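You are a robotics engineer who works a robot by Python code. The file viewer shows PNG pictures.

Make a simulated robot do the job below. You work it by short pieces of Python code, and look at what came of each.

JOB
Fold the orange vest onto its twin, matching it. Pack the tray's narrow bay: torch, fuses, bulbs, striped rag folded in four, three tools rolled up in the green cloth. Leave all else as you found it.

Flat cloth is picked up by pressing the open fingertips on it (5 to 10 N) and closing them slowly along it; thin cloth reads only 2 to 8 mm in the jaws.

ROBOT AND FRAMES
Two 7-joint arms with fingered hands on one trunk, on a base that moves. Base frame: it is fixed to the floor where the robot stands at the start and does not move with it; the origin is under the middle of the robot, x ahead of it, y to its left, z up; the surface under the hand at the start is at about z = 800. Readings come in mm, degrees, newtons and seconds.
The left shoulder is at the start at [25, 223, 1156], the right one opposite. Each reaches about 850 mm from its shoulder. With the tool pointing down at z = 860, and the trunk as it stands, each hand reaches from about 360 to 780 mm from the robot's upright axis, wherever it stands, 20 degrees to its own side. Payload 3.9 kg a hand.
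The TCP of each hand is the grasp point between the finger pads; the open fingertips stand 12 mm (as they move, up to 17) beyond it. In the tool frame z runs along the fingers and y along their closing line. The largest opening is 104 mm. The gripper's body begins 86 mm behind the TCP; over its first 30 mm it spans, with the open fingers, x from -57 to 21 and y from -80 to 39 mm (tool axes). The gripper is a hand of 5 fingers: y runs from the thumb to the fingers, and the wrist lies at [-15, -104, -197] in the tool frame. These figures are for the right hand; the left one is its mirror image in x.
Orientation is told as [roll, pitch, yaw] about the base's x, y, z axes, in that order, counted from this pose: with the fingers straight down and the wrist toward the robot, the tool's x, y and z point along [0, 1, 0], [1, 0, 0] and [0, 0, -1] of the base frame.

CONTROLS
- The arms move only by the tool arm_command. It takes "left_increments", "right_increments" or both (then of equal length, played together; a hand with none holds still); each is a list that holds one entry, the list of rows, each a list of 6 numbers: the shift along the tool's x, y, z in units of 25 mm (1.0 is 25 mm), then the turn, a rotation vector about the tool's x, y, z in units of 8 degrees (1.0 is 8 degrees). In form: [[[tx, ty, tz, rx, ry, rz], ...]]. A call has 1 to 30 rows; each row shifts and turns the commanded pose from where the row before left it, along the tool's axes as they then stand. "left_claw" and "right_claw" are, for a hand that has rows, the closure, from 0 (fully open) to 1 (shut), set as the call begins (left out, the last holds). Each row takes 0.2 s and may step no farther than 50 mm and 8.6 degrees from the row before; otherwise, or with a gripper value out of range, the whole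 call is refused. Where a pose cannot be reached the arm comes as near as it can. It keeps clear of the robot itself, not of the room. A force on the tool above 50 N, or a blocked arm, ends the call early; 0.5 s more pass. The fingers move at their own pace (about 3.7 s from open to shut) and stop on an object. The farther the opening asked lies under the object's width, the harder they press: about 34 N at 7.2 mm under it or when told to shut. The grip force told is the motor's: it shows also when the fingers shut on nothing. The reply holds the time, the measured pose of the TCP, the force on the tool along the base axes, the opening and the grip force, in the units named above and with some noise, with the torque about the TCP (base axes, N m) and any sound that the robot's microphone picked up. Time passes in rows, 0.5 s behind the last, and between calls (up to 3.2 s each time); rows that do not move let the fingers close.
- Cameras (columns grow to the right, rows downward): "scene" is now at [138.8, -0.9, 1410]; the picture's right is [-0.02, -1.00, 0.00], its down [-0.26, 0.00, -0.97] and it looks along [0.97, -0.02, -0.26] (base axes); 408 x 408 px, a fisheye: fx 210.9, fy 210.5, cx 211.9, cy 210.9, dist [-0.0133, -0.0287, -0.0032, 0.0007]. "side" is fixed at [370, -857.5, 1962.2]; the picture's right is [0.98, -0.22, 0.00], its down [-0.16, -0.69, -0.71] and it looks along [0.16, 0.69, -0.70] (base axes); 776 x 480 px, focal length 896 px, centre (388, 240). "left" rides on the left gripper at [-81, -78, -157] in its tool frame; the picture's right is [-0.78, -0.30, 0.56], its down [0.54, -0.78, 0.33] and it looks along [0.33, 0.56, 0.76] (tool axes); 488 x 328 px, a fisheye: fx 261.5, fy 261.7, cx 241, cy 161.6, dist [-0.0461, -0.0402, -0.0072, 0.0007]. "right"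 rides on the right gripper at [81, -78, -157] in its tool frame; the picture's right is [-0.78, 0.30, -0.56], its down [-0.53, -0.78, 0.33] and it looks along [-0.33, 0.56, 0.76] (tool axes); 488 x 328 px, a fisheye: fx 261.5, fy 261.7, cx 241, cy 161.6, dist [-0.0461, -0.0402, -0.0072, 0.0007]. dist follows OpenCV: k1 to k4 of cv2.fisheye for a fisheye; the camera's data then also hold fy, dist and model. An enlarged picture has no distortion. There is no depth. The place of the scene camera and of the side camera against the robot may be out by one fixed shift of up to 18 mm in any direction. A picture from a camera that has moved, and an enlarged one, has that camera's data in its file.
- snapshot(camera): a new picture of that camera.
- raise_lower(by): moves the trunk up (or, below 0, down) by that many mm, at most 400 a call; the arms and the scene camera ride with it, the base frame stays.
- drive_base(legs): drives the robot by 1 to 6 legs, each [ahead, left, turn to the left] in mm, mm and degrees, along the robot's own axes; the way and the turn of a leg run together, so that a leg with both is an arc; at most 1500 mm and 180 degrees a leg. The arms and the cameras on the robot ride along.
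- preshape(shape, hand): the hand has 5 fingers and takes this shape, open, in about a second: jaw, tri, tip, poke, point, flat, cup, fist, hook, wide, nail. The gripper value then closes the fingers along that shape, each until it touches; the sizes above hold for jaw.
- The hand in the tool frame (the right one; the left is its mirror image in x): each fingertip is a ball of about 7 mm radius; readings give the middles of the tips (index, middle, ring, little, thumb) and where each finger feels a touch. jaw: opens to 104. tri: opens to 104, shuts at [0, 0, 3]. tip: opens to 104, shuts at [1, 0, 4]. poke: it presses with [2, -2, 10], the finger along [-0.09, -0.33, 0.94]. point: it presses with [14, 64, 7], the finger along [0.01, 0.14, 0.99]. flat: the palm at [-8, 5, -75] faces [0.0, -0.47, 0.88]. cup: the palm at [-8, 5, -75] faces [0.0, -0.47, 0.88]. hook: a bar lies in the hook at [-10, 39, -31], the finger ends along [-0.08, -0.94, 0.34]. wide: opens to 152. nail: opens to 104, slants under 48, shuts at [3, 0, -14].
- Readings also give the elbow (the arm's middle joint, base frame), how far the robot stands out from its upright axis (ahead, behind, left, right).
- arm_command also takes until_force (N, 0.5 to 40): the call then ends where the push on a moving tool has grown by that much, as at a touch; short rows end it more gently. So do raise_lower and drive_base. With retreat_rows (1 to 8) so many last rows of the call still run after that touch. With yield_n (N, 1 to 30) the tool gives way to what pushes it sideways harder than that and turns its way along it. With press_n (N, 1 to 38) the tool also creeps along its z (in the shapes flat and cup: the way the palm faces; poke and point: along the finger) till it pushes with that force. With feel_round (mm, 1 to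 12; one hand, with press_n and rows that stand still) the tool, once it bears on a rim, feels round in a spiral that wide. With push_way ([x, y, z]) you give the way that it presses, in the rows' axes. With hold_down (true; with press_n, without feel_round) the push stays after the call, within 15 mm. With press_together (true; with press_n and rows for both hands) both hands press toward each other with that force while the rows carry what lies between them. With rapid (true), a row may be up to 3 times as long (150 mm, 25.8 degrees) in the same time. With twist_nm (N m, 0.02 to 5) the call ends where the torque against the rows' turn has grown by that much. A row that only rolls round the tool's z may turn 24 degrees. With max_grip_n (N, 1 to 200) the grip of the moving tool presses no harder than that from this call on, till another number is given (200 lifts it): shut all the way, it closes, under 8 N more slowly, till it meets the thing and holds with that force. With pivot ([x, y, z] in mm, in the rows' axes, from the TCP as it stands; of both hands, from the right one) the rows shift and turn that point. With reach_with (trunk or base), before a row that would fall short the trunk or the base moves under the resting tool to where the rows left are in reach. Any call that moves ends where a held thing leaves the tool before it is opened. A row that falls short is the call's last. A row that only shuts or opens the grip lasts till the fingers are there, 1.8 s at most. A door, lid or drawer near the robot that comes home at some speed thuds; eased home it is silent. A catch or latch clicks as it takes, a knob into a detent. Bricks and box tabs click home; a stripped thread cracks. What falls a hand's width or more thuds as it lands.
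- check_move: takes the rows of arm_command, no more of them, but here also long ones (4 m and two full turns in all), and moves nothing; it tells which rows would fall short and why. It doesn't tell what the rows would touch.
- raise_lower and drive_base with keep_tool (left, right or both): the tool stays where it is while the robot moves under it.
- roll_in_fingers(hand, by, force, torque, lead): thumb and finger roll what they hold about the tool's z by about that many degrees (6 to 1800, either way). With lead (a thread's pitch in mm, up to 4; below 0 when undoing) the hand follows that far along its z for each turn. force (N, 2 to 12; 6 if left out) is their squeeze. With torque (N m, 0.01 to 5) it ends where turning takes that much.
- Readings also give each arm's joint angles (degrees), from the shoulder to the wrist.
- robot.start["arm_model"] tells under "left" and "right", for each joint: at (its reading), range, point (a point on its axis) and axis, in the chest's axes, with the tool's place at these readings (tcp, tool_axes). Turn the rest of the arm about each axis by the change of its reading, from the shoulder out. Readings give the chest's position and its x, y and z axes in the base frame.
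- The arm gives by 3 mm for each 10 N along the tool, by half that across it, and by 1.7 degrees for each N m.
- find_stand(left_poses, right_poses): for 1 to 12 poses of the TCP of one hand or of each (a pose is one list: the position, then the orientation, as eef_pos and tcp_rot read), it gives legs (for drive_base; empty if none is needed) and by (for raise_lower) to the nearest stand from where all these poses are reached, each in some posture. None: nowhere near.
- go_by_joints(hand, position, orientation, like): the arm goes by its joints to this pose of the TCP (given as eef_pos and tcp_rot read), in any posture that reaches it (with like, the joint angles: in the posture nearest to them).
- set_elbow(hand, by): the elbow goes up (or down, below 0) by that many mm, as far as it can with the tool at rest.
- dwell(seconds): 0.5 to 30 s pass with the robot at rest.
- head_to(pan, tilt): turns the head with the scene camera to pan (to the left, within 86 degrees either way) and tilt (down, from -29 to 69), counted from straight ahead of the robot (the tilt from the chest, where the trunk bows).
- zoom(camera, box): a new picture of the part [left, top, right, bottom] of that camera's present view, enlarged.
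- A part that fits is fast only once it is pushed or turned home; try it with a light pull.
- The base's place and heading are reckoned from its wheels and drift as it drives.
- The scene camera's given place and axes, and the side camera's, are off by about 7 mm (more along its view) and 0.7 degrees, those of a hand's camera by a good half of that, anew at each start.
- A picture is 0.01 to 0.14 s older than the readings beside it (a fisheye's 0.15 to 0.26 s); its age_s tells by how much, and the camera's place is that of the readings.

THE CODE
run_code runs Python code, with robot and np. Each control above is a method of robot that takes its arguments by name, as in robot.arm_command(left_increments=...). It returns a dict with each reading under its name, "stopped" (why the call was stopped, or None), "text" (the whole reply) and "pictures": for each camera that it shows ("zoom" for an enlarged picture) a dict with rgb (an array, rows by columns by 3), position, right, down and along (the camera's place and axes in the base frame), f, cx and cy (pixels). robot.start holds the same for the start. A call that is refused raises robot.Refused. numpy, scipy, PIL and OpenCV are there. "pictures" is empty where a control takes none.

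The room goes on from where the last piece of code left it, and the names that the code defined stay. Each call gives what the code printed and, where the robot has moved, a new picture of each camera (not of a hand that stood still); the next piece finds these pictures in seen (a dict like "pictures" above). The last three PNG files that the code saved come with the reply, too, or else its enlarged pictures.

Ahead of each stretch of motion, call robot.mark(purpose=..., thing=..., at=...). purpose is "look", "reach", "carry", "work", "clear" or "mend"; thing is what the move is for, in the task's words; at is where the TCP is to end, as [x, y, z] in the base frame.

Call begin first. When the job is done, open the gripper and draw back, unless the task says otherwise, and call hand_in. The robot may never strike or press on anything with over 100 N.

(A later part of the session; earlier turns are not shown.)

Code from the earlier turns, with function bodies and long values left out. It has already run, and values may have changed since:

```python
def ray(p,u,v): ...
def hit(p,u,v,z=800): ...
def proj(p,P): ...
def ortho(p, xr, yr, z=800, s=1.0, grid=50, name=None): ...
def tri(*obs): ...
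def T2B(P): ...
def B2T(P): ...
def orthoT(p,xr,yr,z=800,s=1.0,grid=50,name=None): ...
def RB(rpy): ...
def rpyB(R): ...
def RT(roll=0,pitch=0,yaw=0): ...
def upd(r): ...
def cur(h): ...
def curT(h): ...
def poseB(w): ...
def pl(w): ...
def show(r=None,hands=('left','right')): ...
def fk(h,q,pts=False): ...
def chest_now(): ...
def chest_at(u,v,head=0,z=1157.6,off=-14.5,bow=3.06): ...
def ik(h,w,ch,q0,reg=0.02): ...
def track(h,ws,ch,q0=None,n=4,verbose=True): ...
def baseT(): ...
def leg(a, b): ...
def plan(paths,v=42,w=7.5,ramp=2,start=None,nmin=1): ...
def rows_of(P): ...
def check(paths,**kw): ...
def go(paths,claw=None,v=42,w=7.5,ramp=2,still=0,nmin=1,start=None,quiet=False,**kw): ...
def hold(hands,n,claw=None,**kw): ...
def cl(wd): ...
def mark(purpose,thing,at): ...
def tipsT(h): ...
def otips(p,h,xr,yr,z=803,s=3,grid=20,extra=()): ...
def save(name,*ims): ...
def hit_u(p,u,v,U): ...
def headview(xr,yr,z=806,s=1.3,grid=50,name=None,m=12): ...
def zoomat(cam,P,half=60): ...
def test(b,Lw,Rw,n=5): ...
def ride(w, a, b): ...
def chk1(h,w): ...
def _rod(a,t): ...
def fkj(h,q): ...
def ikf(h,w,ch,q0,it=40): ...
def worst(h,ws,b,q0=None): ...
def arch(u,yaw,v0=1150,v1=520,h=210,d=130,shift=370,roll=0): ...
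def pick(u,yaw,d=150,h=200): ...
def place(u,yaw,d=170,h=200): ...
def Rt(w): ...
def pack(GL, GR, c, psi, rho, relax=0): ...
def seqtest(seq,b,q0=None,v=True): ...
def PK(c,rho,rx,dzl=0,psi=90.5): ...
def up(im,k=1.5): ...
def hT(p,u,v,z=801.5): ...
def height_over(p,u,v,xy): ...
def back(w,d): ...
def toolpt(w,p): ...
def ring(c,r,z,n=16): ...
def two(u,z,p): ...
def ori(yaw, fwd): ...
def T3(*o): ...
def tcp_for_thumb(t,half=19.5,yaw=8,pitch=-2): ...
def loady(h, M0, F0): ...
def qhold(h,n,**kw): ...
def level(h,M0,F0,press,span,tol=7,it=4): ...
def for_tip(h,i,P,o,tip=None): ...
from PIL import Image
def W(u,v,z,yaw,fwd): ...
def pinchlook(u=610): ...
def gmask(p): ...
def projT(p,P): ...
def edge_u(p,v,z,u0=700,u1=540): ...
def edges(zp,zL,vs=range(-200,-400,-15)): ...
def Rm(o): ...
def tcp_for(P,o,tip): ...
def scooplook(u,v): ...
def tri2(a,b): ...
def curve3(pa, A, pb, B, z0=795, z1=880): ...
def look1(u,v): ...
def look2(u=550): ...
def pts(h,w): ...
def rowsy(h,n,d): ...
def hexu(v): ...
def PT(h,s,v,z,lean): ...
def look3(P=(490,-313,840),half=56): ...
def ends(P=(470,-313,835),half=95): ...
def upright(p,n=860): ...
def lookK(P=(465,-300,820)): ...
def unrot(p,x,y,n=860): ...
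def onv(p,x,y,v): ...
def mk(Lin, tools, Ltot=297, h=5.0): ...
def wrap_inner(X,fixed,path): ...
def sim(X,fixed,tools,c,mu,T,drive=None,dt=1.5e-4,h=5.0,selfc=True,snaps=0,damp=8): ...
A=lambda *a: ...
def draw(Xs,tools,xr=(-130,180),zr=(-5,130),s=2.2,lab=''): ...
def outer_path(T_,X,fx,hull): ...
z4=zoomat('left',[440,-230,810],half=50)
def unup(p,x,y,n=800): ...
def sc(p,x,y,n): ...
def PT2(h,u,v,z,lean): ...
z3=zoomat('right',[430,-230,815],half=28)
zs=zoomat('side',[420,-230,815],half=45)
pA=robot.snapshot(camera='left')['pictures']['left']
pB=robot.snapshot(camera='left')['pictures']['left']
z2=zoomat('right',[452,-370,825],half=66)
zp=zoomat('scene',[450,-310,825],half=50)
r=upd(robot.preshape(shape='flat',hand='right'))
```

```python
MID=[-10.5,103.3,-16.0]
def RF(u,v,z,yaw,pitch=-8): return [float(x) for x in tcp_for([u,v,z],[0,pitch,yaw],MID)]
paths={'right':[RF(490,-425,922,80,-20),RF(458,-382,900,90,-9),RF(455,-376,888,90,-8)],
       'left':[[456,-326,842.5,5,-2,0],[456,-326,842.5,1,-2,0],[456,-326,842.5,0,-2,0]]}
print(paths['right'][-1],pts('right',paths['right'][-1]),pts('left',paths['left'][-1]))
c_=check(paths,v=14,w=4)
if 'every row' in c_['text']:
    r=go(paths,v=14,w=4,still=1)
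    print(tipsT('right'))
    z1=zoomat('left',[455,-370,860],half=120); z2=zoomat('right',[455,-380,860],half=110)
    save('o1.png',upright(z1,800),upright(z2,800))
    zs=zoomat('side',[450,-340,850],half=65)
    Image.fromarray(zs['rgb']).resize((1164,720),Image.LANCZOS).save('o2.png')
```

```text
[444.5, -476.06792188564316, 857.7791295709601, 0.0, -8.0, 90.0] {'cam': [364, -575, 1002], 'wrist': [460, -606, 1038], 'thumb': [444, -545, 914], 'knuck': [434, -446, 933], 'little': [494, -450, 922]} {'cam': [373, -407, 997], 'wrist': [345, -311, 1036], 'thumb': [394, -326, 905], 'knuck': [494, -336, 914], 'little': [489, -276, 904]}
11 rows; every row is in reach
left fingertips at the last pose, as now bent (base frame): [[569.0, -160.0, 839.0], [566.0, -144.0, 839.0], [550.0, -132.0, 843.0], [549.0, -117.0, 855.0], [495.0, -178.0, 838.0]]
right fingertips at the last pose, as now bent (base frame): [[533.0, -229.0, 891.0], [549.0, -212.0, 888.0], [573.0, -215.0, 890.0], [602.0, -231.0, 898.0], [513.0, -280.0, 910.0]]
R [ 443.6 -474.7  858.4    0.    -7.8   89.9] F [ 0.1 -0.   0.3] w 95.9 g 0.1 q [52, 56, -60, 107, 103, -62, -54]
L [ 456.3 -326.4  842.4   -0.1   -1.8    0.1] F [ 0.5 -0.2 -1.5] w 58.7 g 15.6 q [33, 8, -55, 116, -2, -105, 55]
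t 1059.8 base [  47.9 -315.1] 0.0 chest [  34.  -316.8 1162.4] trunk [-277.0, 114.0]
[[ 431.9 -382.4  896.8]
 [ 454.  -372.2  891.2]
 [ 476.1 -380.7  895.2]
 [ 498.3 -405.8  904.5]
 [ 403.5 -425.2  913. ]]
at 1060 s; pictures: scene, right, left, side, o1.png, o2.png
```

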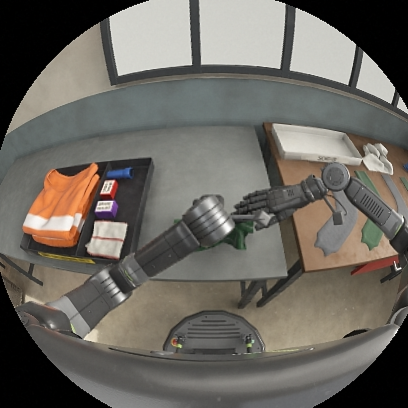

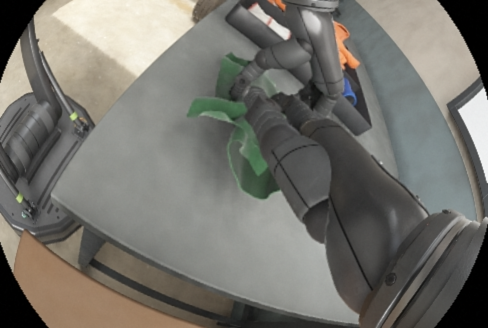

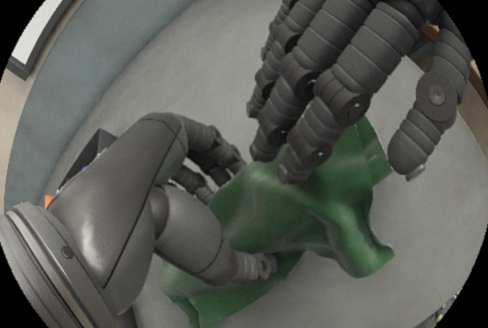

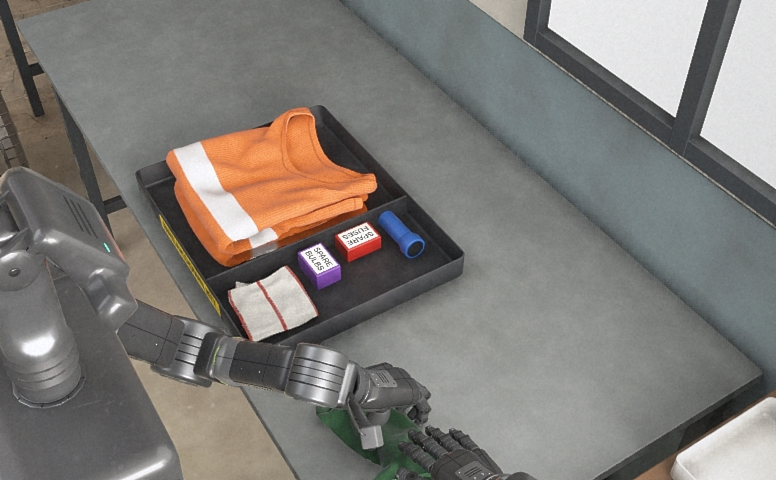

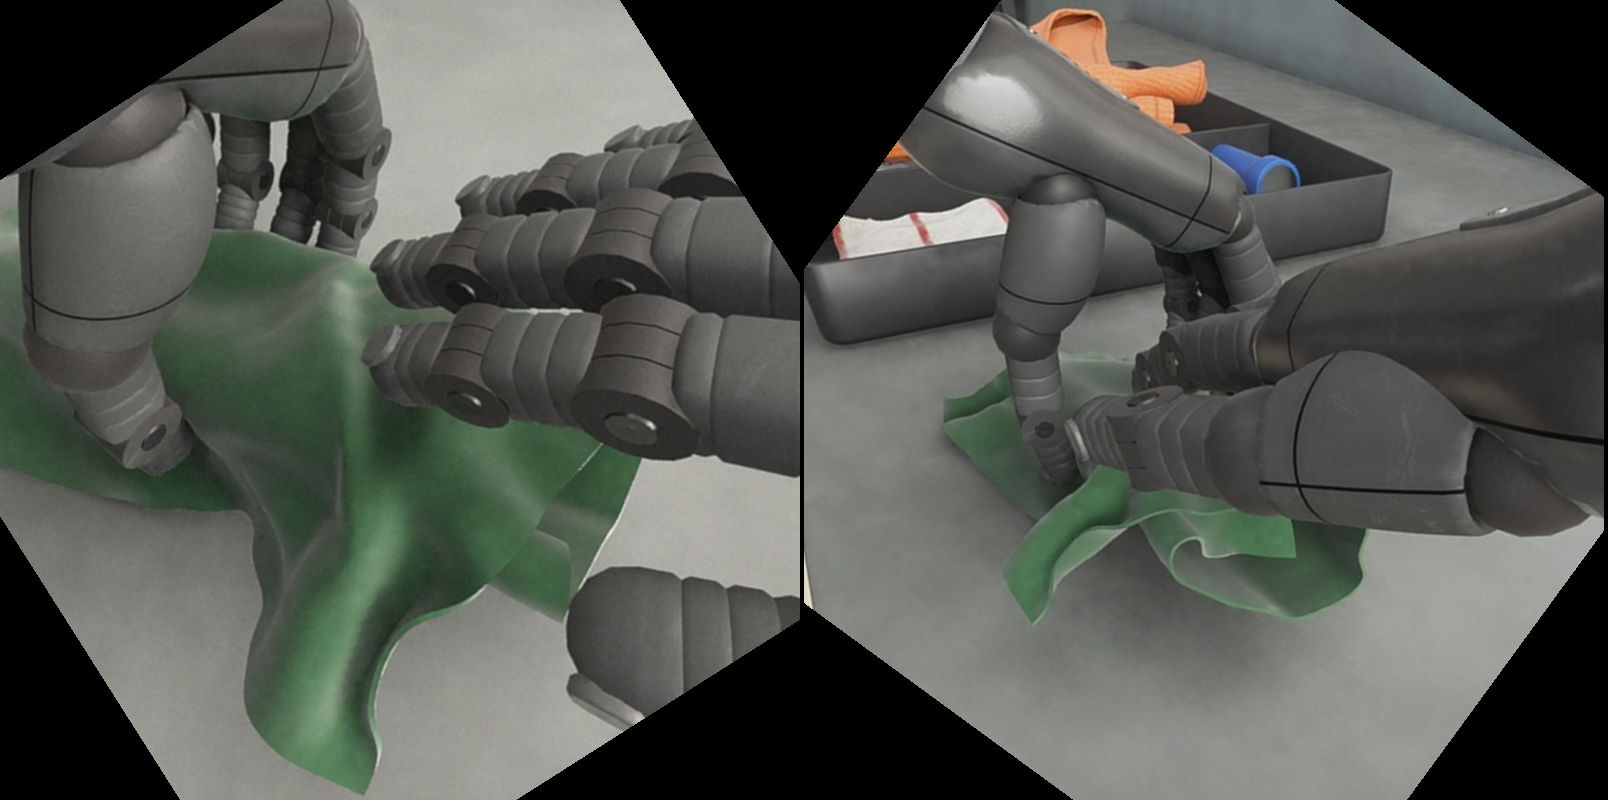

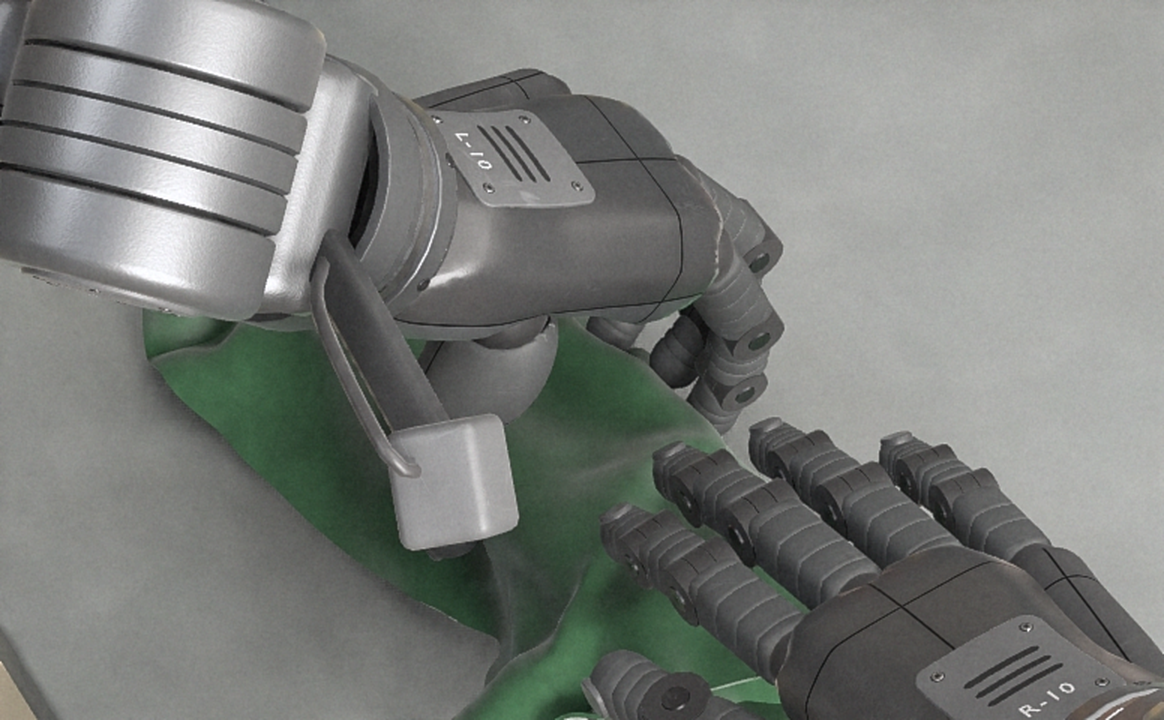

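```python
mark('carry','rolled-up tools',[575,-30,816])
paths={'right':[RF(454,-376,878,90,-8),RF(454,-376,878,90,-8)],
       'left':[[456,-326,845,0,-2,0],[456,-326,858,0,-2,0]]}
r=go(paths,v=3.5,w=4,ramp=0,still=3)
print([l for l in r['text'].split('\n') if '_touch' in l or 'left_fingertips' in l or '_mean' in l])
print(tipsT('right'))
z1=zoomat('left',[455,-340,850],half=160); z2=zoomat('right',[440,-340,840],half=110)
save('o1.png',upright(z1,800),upright(z2,800))
zs=zoomat('side',[440,-300,840],half=70)
Image.fromarray(zs['rgb']).resize((1164,720),Image.LANCZOS).save('o2.png')
```

```text
STOPPED: stopped in row 9 (left hand): the held thing left the tool; the commanded pose is now the measured one
R [ 443.2 -476.6  847.8    0.    -8.3   89.8] F [0.4 0.3 0.4] w 95.9 g 0.0 q [51, 56, -60, 106, 104, -61, -56]
L [ 455.6 -325.8  858.3   -0.1   -2.2    0.1] F [ 0.4 -0.3  0.4] w 24.4 g 0.1 q [34, 7, -55, 117, -2, -107, 55]
t 1061.7 base [  47.9 -315.1] 0.0 chest [  33.8 -316.8 1162.4] trunk [-277.0, 114.0]
['left_mean force: [0.64, -0.01, 0.39]', 'left_fingertips: [[-5.2, 16.0, 4.5], [11.7, 22.5, 3.9], [27.0, 19.6, -0.1], [41.8, 19.4, -12.5], [0.3, -18.9, 3.5]]', 'right_mean force: [0.31, 0.27, 0.33]']
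[[ 431.6 -384.7  885.4]
 [ 453.7 -374.4  881.5]
 [ 475.8 -382.9  885.4]
 [ 498.  -408.2  894.5]
 [ 403.2 -427.4  902.8]]
at 1063 s; pictures: scene, right, left, side, o1.png, o2.png
```

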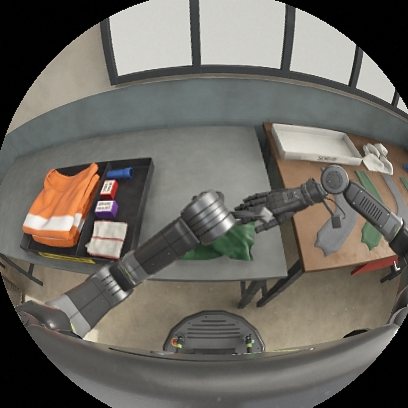

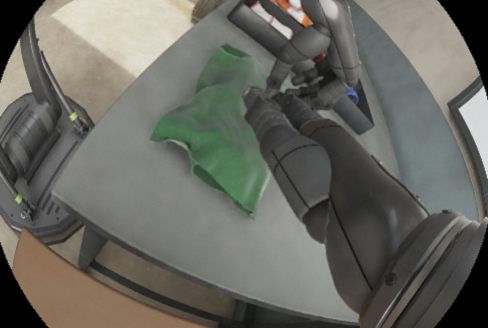

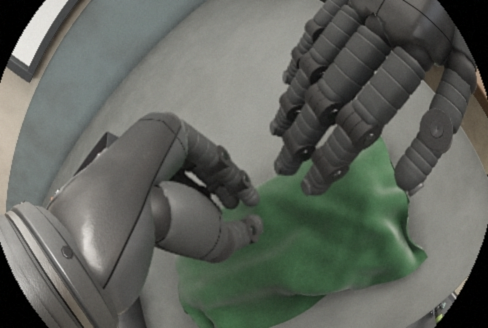

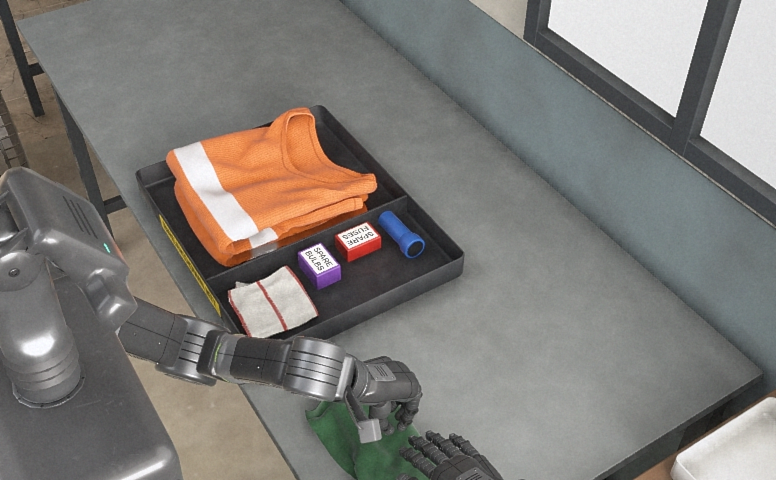

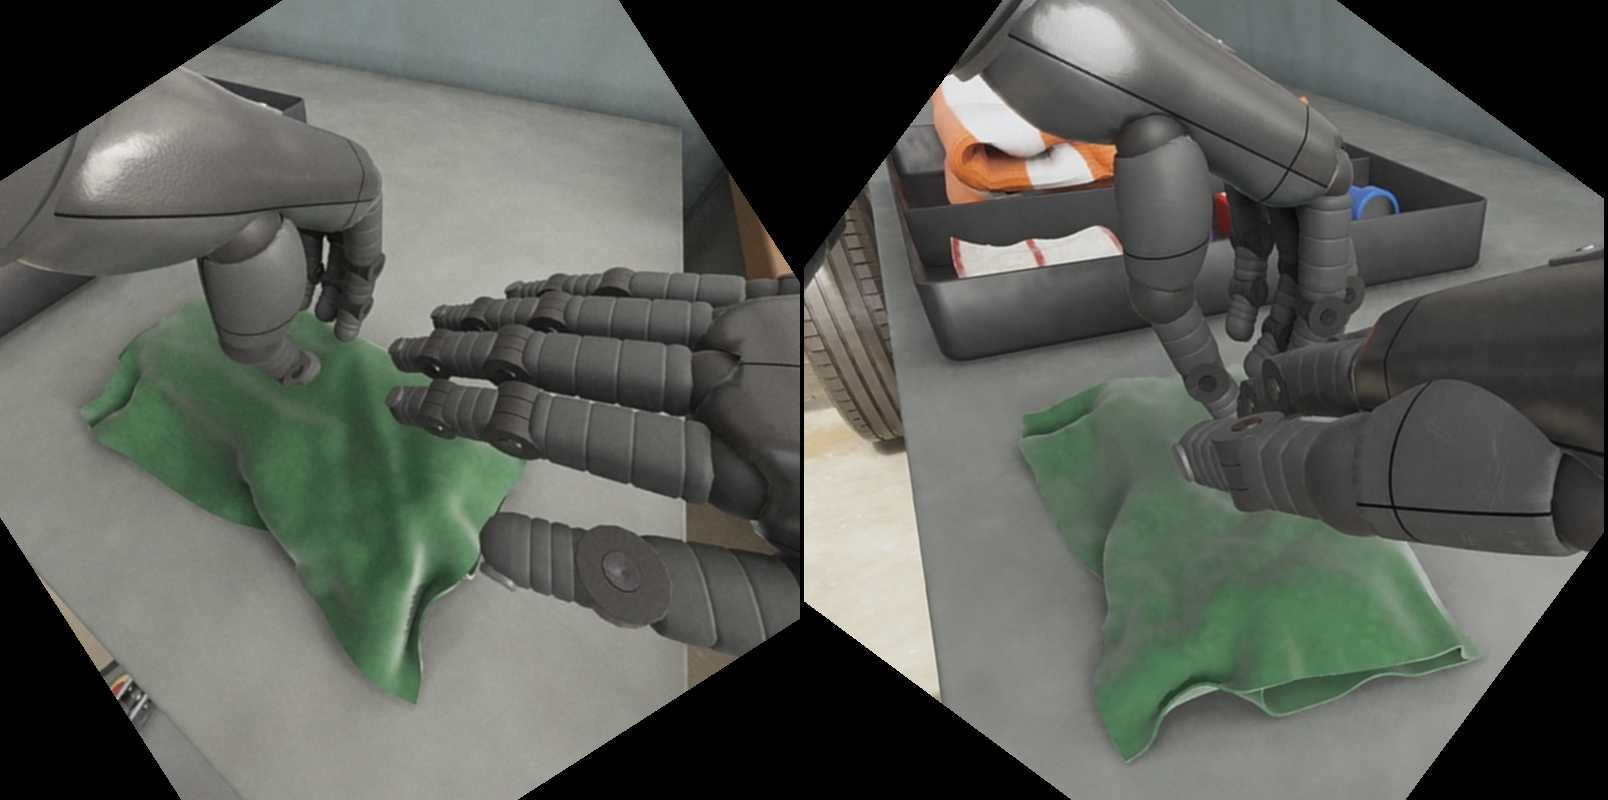

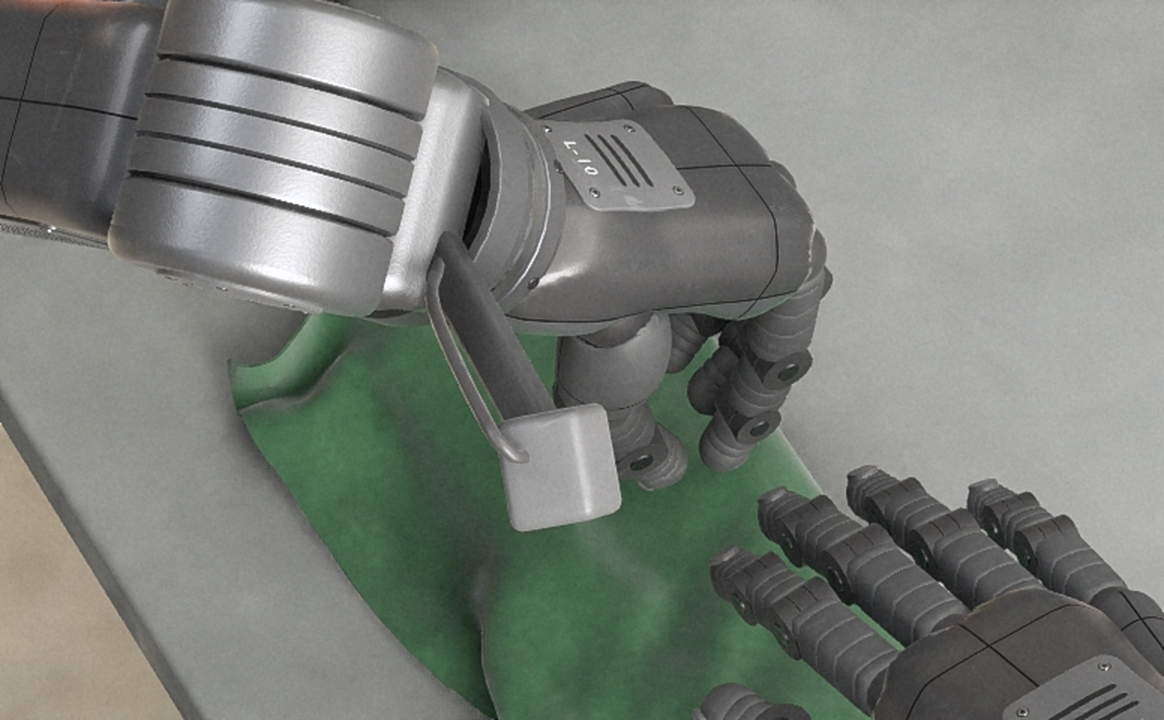

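```python
print(np.round(robot.start['arm_model']['left']['range']).tolist()); print(np.round(robot.start['arm_model']['right']['range']).tolist())
qL=[42,40,-65,132,20,-89,62]; qR=[50,40,-74,131,22,-88,68]
for st in [(100,-280,30),(120,-290,45),(100,-330,45),(130,-260,60),(60,-330,45)]:
    print('stand',st)
    ch=chest_at(*st,z=1162)
    track('left',[[468,-48,845,0,0,y] for y in (20,45,65,85)],ch,q0=qL)
    track('right',[[690,-48,845,0,0,y] for y in (60,95)],ch,q0=qR)
```

```text
[[-66.0, 170.0], [-23.0, 147.0], [-147.0, 147.0], [2.0, 144.0], [-164.0, 164.0], [-115.0, 115.0], [-172.0, 172.0]]
[[-66.0, 170.0], [-23.0, 147.0], [-147.0, 147.0], [2.0, 144.0], [-164.0, 164.0], [-115.0, 115.0], [-172.0, 172.0]]
stand (100, -280, 30)
l [468. -48. 845.   0.   0.  20.] err 0 0 [ 50  22 -66 115  21 -92  61] elbow [158. 134. 956.] wrist [ 365.  -70. 1042.]
l [468. -48. 845.   0.   0.  45.] err 0 0 [  48   14  -65  110   11 -110   79] elbow [185.  93. 940.] wrist [ 384. -111. 1042.]
l [468. -48. 845.   0.   0.  65.] err 0 0 [  71   12  -89  104   37 -112  119] elbow [ 246.  118. 1041.] wrist [ 410. -136. 1042.]
l [468. -48. 845.   0.   0.  85.] err 0 0 [  81    6  -98   95   55 -112  143] elbow [ 279.   99. 1090.] wrist [ 444. -151. 1042.]
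r [690. -48. 845.   0.   0.  60.] err 0 0 [ 65  23 -62  71  54 -59  11] elbow [ 529. -423. 1023.] wrist [ 651. -146. 1042.]
r [690. -48. 845.   0.   0.  95.] err 0 0 [ 68  18 -56  52  81 -65 -45] elbow [ 528. -390. 1036.] wrist [ 714. -151. 1042.]
stand (120, -290, 45)
l [468. -48. 845.   0.   0.  20.] err 0 0 [ 53  11 -70 108  23 -87  53] elbow [126.  96. 956.] wrist [ 365.  -70. 1042.]
l [468. -48. 845.   0.   0.  45.] err 0 0 [  50    4  -70  104   11 -104   72] elbow [153.  59. 943.] wrist [ 384. -111. 1042.]
l [468. -48. 845.   0.   0.  65.] err 0 0 [  62    0  -81   97   22 -112  101] elbow [193.  69. 993.] wrist [ 410. -136. 1042.]
l [468. -48. 845.   0.   0.  85.] err 0 0 [  76   -5  -95   88   46 -112  130] elbow [ 236.   68. 1067.] wrist [ 444. -151. 1042.]
r [690. -48. 845.   0.   0.  60.] err 0 0 [ 59  46 -62  91  51 -59  28] elbow [ 599. -445. 1035.] wrist [ 651. -146. 1042.]
r [690. -48. 845.   0.   0.  95.] err 0 0 [ 61  44 -59  77  83 -59 -28] elbow [ 600. -432. 1038.] wrist [ 714. -151. 1042.]
stand (100, -330, 45)
l [468. -48. 845.   0.   0.  20.] err 0 0 [ 55  13 -68 101  27 -82  49] elbow [105.  67. 967.] wrist [ 365.  -70. 1042.]
l [468. -48. 845.   0.   0.  45.] err 0 0 [ 53   5 -68  99  14 -98  69] elbow [132.  34. 956.] wrist [ 384. -111. 1042.]
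l [468. -48. 845.   0.   0.  65.] err 0 0 [  52   -1  -66   92    7 -110   83] elbow [157.   4. 952.] wrist [ 410. -136. 1042.]
l [468. -48. 845.   0.   0.  85.] err 0 0 [  71   -3  -86   83   36 -112  118] elbow [ 201.   31. 1040.] wrist [ 444. -151. 1042.]
r [690. -48. 845.   0.   0.  60.] err 0 0 [ 62  38 -61  79  52 -59  22] elbow [ 576. -440. 1031.] wrist [ 651. -146. 1042.]
r [690. -48. 845.   0.   0.  95.] err 0 0 [ 64  35 -56  64  81 -61 -34] elbow [ 575. -420. 1035.] wrist [ 714. -151. 1042.]
stand (130, -260, 60)
l [468. -48. 845.   0.   0.  20.] err 0 0 [ 53  -4 -76 100  23 -85  48] elbow [111.  71. 955.] wrist [ 365.  -70. 1042.]
l [468. -48. 845.   0.   0.  45.] err 0 0 [  49  -11  -77   97   10 -100   68] elbow [136.  34. 945.] wrist [ 384. -111. 1042.]
l [468. -48. 845.   0.   0.  65.] err 0 0 [  47  -17  -76   90    2 -111   81] elbow [159.   2. 944.] wrist [ 410. -136. 1042.]
l [468. -48. 845.   0.   0.  85.] err 6 1 [  70  -20  -93   82   37 -112  121] elbow [ 201.   46. 1041.] wrist [ 437. -145. 1042.]
r [690. -48. 845.   0.   0.  60.] err 0 0 [ 52  77 -66 110  51 -49  45] elbow [ 647. -442. 1106.] wrist [ 651. -146. 1042.]
r [690. -48. 845.   0.   0.  95.] err 0 0 [ 53  76 -64  98  92 -43 -20] elbow [ 648. -440. 1106.] wrist [ 714. -151. 1042.]
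stand (60, -330, 45)
l [468. -48. 845.   0.   0.  20.] err 0 0 [ 57   7 -68  92  27 -79  46] elbow [ 95.  52. 976.] wrist [ 365.  -70. 1042.]
l [468. -48. 845.   0.   0.  45.] err 0 0 [ 56   0 -67  88  15 -94  68] elbow [120.  19. 968.] wrist [ 384. -111. 1042.]
l [468. -48. 845.   0.   0.  65.] err 0 0 [  55   -7  -66   81    8 -105   82] elbow [144. -12. 969.] wrist [ 410. -136. 1042.]
l [468. -48. 845.   0.   0.  85.] err 0 0 [  62  -11  -73   71   17 -112  104] elbow [ 174.  -19. 1004.] wrist [ 444. -151. 1042.]
r [690. -48. 845.   0.   0.  60.] err 0 0 [ 63  36 -58  70  55 -57  13] elbow [ 535. -426. 1033.] wrist [ 651. -146. 1042.]
r [690. -48. 845.   0.   0.  95.] err 0 0 [ 66  31 -52  50  82 -64 -44] elbow [ 531. -393. 1041.] wrist [ 714. -151. 1042.]
at 1063 s; pictures: none, as the robot has not moved
```

```python
import inspect
print(curT('left'), curT('right'), baseT())
ps = robot.snapshot(camera='scene')['pictures']['scene']
pd = robot.snapshot(camera='side')['pictures']['side']
pl = robot.snapshot(camera='left')['pictures']['left']
pr = robot.snapshot(camera='right')['pictures']['right']
save('o1.png', ps['rgb'], pd['rgb'])
save('o2.png', pl['rgb'], pr['rgb'])
```

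```text
[ 455.6 -325.8  858.3   -0.1   -2.2    0.1] [ 443.2 -476.6  847.8    0.    -8.3   89.8] [  47.9 -315.1    0. ]
at 1063 s; pictures: o1.png, o2.png
```

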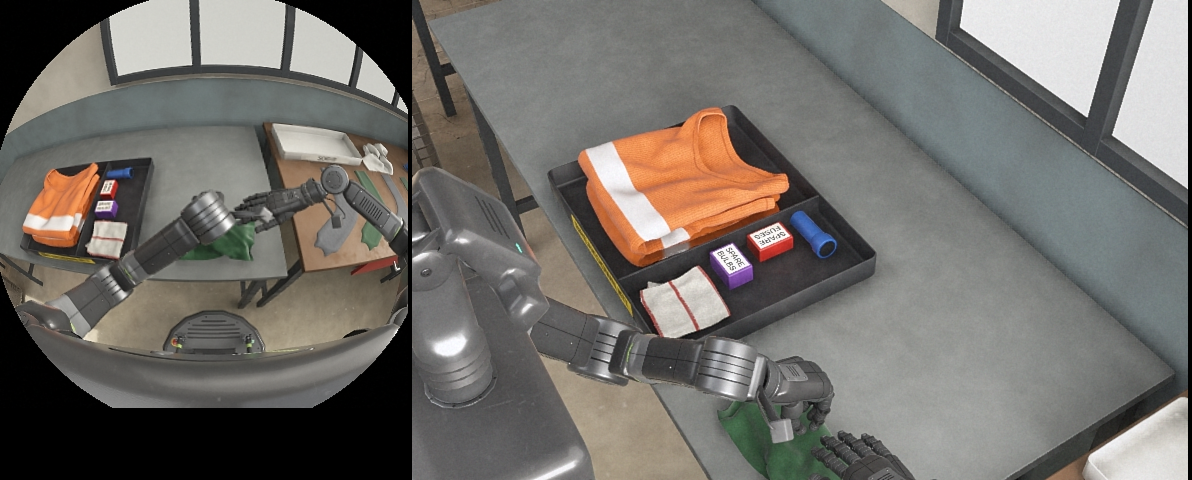

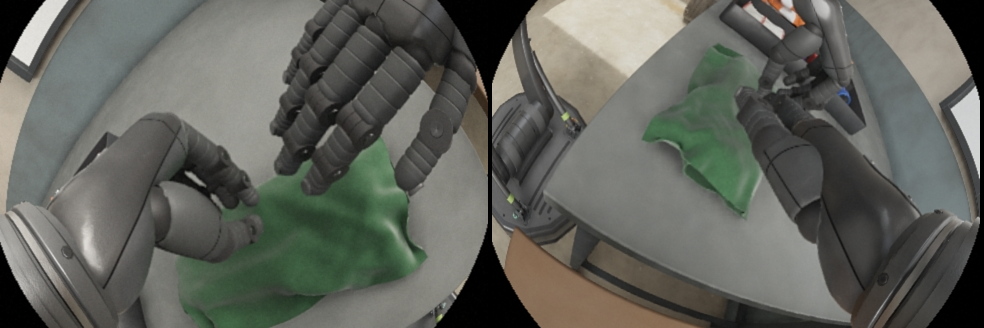

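```python
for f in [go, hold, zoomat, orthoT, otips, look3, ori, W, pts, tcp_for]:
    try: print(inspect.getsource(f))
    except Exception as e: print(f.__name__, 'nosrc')
z1 = zoomat('scene',(430,-310,810),170)
z2 = zoomat('side',(430,-310,810),170)
z3 = zoomat('right',(430,-330,810),110)
z4 = zoomat('left',(430,-310,810),170)
print([type(z) for z in (z1,z2,z3,z4)], z1['rgb'].shape, z2['rgb'].shape, z3['rgb'].shape, z4['rgb'].shape)
save('o1.png', z1['rgb'], z2['rgb'])
save('o2.png', z3['rgb'], z4['rgb'])
```

```text
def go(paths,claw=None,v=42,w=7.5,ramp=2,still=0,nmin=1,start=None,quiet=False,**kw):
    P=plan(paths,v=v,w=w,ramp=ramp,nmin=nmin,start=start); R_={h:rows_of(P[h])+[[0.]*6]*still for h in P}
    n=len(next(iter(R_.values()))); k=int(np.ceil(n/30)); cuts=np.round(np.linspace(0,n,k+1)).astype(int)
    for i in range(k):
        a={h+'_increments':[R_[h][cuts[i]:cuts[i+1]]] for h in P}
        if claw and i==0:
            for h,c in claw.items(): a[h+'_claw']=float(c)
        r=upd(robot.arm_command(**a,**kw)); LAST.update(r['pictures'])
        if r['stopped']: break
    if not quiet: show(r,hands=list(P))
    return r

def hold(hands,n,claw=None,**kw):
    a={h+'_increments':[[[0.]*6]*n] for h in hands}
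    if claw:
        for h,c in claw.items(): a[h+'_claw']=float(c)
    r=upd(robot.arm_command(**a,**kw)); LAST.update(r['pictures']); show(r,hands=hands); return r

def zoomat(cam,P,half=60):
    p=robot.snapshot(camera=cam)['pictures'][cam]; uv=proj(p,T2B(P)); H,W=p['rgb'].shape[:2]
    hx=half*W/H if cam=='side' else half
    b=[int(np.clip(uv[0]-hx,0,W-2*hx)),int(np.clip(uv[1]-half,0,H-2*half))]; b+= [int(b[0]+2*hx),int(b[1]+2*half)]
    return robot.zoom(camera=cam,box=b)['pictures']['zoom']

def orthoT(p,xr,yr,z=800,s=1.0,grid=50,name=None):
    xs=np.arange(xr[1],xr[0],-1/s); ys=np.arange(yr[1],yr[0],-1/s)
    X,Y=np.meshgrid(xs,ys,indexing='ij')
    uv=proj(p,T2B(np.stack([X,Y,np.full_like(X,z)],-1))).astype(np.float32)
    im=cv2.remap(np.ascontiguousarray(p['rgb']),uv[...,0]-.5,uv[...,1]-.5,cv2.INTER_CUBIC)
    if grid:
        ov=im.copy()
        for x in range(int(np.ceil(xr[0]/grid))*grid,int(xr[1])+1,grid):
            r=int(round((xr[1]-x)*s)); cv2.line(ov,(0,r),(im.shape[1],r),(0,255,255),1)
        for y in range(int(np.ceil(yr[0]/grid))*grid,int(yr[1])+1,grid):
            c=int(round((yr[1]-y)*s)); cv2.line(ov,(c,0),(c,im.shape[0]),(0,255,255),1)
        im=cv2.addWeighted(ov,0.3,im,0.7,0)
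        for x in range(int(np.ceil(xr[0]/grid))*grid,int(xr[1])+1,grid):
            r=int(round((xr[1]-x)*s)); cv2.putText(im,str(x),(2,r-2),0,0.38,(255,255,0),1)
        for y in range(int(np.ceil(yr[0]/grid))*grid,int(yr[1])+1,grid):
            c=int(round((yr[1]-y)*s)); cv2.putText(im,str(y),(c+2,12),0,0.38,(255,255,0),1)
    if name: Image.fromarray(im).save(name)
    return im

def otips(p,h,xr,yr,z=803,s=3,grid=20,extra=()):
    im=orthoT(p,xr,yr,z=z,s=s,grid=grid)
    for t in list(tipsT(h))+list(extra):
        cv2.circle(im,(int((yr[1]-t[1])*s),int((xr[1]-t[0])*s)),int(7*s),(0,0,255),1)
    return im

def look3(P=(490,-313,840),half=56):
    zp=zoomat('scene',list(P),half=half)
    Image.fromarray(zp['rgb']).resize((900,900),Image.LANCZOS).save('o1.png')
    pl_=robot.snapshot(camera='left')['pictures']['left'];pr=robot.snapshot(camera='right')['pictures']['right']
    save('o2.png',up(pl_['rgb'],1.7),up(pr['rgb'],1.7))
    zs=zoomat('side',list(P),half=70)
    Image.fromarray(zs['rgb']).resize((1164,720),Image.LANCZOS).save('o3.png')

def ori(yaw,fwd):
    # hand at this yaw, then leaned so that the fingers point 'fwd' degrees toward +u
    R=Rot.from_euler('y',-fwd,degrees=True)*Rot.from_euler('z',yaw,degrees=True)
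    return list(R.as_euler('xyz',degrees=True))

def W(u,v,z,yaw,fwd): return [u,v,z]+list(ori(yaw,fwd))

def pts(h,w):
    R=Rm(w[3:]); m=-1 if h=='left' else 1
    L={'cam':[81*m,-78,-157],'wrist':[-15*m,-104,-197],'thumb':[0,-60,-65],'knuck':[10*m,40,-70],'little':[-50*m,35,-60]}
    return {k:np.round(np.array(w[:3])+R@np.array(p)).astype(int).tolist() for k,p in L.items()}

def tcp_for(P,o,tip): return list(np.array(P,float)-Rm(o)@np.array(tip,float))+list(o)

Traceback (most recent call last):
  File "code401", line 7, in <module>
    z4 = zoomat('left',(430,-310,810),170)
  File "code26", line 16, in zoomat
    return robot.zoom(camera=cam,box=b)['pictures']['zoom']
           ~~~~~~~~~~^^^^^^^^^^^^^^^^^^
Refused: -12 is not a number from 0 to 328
at 1063 s; pictures: 2401_zoom.png, 2403_zoom.png, 2405_zoom.png
```

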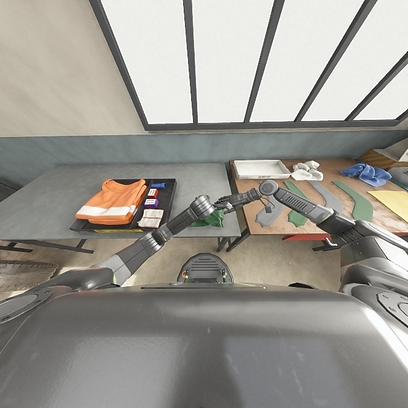

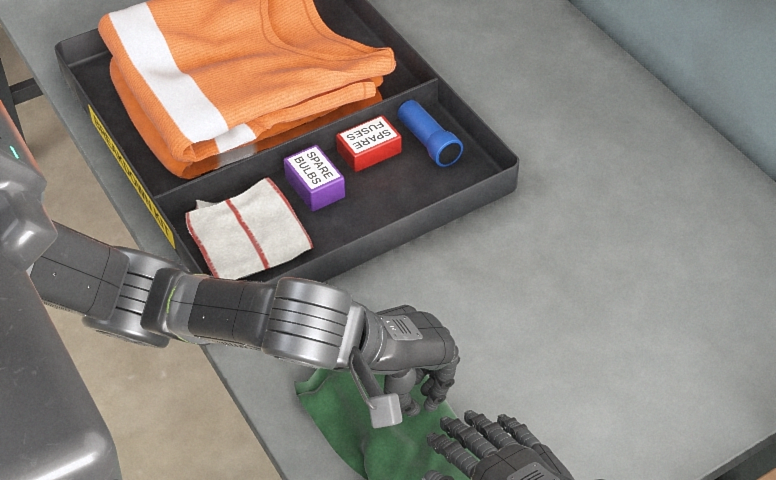

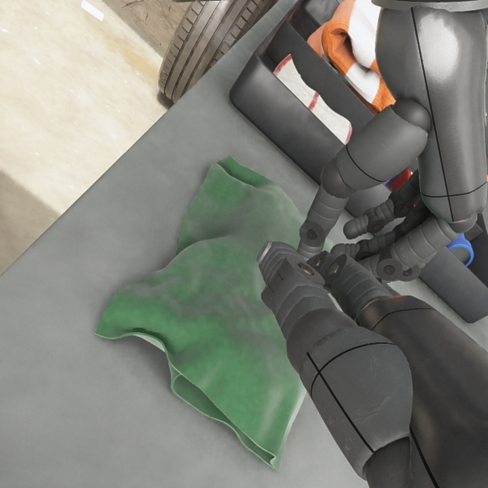

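```python
z3 = zoomat('right',(440,-410,810),45)
z4 = zoomat('left',(420,-310,810),150)
z1 = zoomat('scene',(430,-310,810),50)
print(z3['rgb'].shape, z4['rgb'].shape, z1['rgb'].shape)
save('o1.png', up(z3['rgb'],1.8), up(z4['rgb'],1.8))
a=orthoT(z4,(330,540),(-470,-150),z=812,s=2.8,grid=20)
b=orthoT(z1,(330,540),(-470,-150),z=812,s=2.8,grid=20)
save('o2.png',a,b)
z5 = zoomat('right',(430,-330,810),100)
c=orthoT(z5,(330,540),(-470,-150),z=808,s=2.8,grid=20)
z6 = zoomat('side',(430,-280,810),60)
d=orthoT(z6,(330,540),(-470,-150),z=812,s=2.8,grid=20)
save('o3.png',c,d)
```

```text
(488, 488, 3) (488, 488, 3) (408, 408, 3)
at 1063 s; pictures: o1.png, o2.png, o3.png
```

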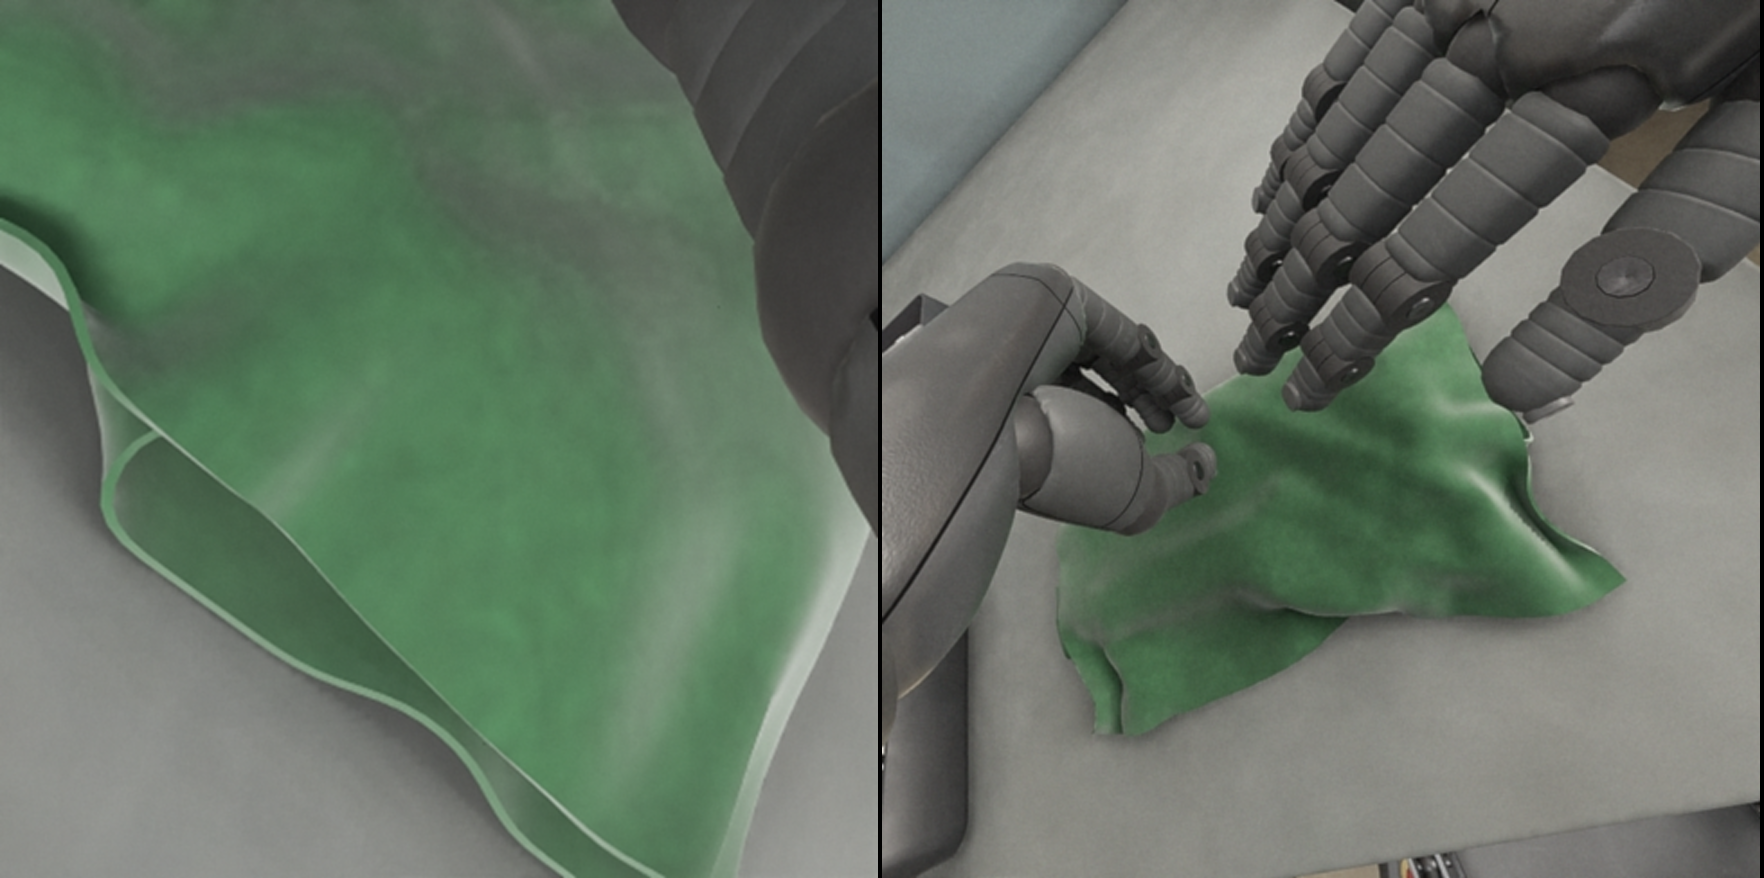

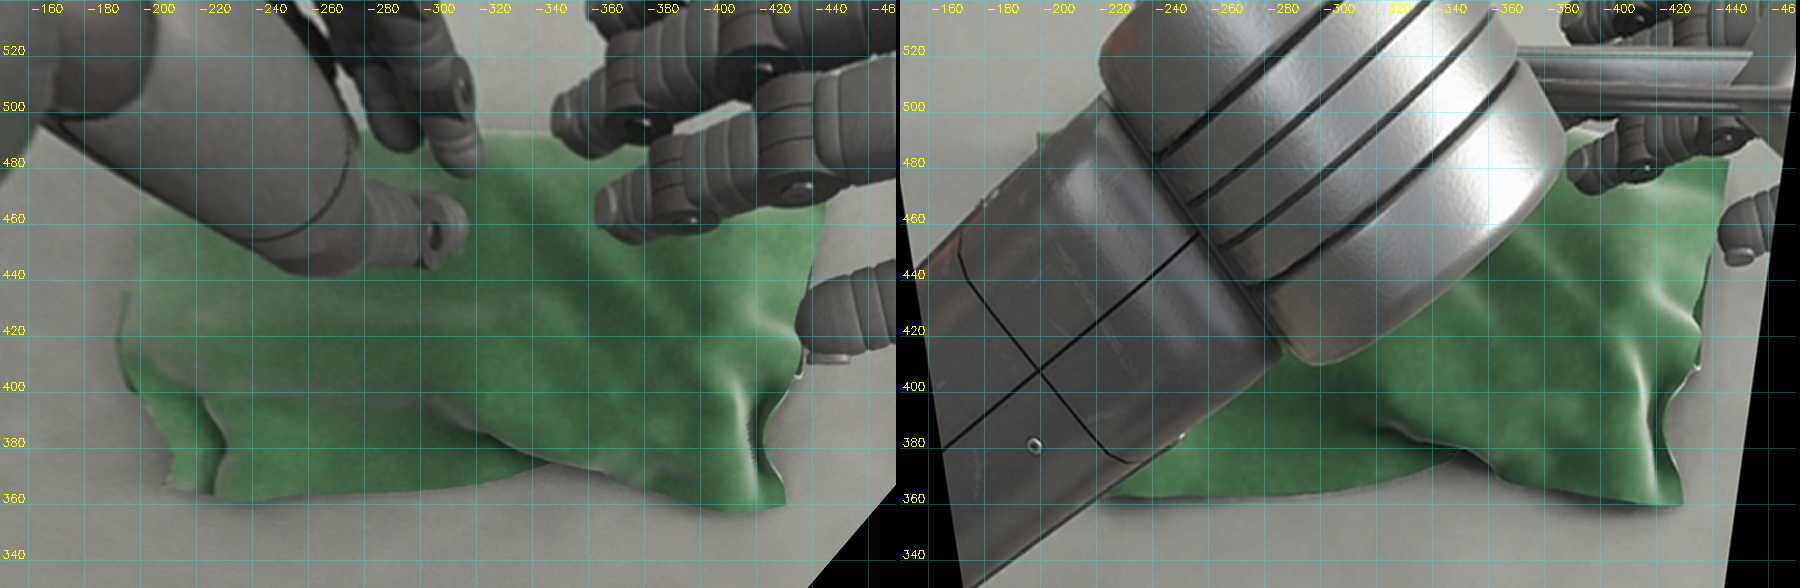

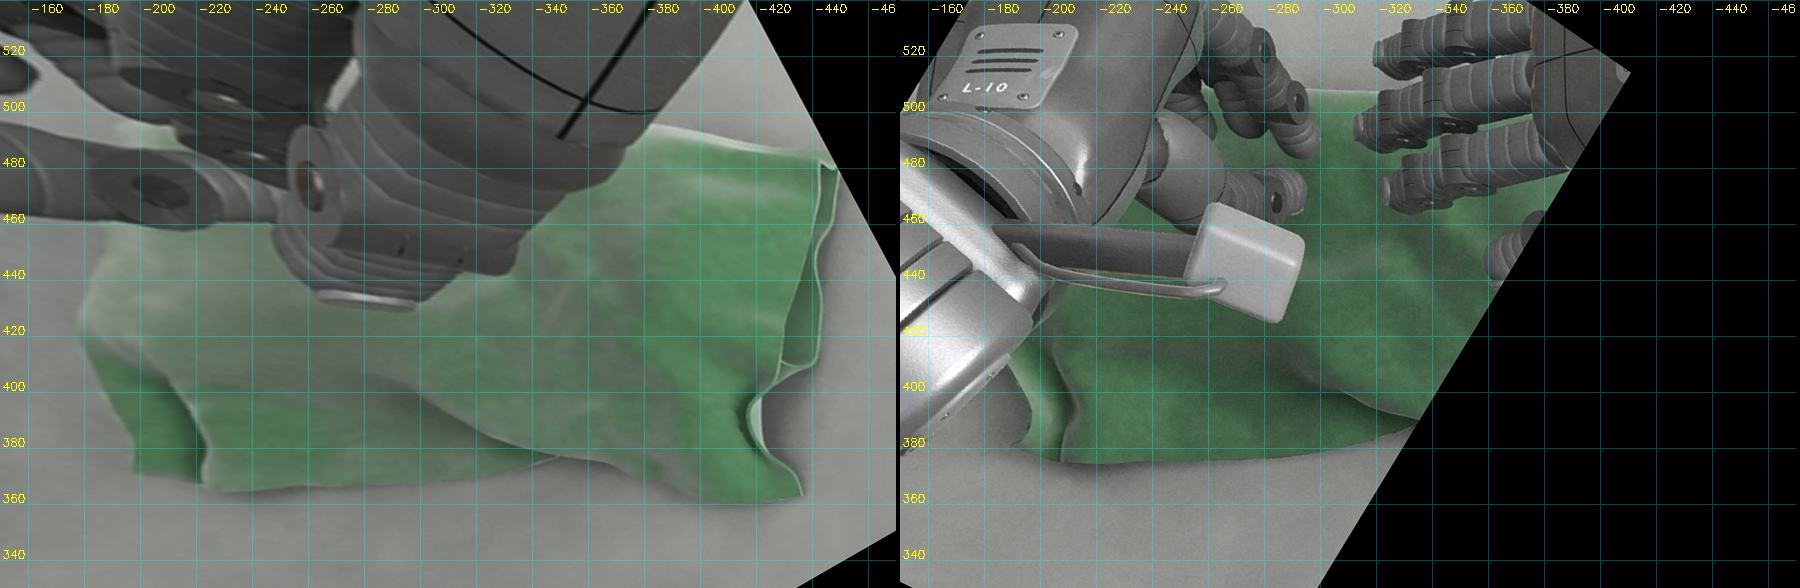

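```python
pa={'left':[[455,-300,872,0,-3,0],[452,-198,872,0,-4,0]],'right':[[444,-470,862,0,-7,70],[446,-432,872,0,-4,0]]}
c=check(pa,v=42); print(c['text'][:400] if isinstance(c,dict) else c)
```

```text
14 rows; every row is in reach
left fingertips at the last pose, as now bent (base frame): [[498.0, -49.0, 868.0], [499.0, -30.0, 869.0], [490.0, -16.0, 872.0], [482.0, -2.0, 884.0], [482.0, -48.0, 868.0]]
right fingertips at the last pose, as now bent (base frame): [[646.0, -228.0, 903.0], [662.0, -244.0, 898.0], [662.0, -269.0, 903.0], [646.0, -297.0, 913.0], [597.0, -213.0, 923.0]]
every row is in reach
left fingertips at the last pose, as now bent (base frame): [[498.0, -49.0, 868.0], [499.0, -30.0, 869.0], [490.0, -16.0, 872.0], [482.0, -2.0, 884.0], [482.0, -48.0, 868.0]]
right fingertips at the last pose, as now bent (base frame): [[646.0, -228.0, 903.0], [662.0, -244.0, 898.0], [662.0, -269.0, 903.0], [646.0, -297.0, 913.0], [597.0, -213.0, 923.0]]
at 1063 s; pictures: scene, side
```

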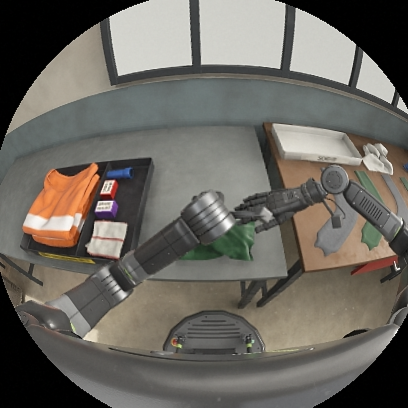

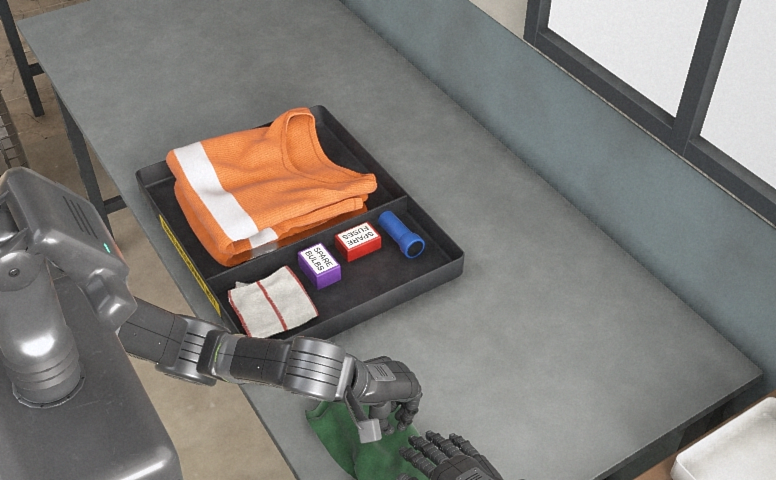

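```python
mark('mend','rolled-up tools',[452,-198,872])
r=go(pa,claw={'left':0.0,'right':0.0},max_grip_n=200)
r=upd(robot.preshape(shape='jaw',hand='right')); show(r)
z1 = zoomat('scene',(430,-315,810),48)
pl = robot.snapshot(camera='left')['pictures']['left']; pr = robot.snapshot(camera='right')['pictures']['right']
zl=zoomat('left',(435,-230,810),120); zr=zoomat('right',(435,-400,810),120)
save('o1.png', up(z1['rgb'],2.2))
save('o2.png', up(zl['rgb'],1.8), up(zr['rgb'],1.8))
a=otips(zl,'left',(330,540),(-470,-150),z=812,s=2.8,grid=20)
b=otips(zr,'right',(330,540),(-470,-150),z=812,s=2.8,grid=20)
save('o3.png',a,b)
```

```text
L [ 451.7 -197.3  871.9    0.1   -4.2    0. ] F [ 0.3 -0.2  0.5] w 101.9 g 0.2 q [28, 27, -42, 132, 8, -102, 49]
R [ 446.1 -431.1  871.9    0.2   -4.1    0.3] F [ 0.1 -0.3  0.4] w 95.9 g 0.1 q [44, 38, -61, 133, 18, -98, 69]
t 1066.5 base [  47.9 -315.1] 0.0 chest [  33.5 -315.4 1162.6] trunk [-277.0, 114.0]
L [ 451.7 -197.4  871.9    0.1   -4.2    0. ] F [ 0.6 -0.   0.4] w 101.9 g 0.0 q [28, 27, -42, 132, 8, -102, 49]
R [ 445.9 -431.3  871.7    0.2   -4.1    0.3] F [-0.  -0.3  0.4] w 97.3 g 0.1 q [44, 38, -61, 133, 18, -98, 69]
t 1067.4 base [  47.9 -315.1] 0.0 chest [  33.5 -315.4 1162.6] trunk [-277.0, 114.0]
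at 1068 s; pictures: scene, right, left, side, o1.png, o2.png, o3.png
```

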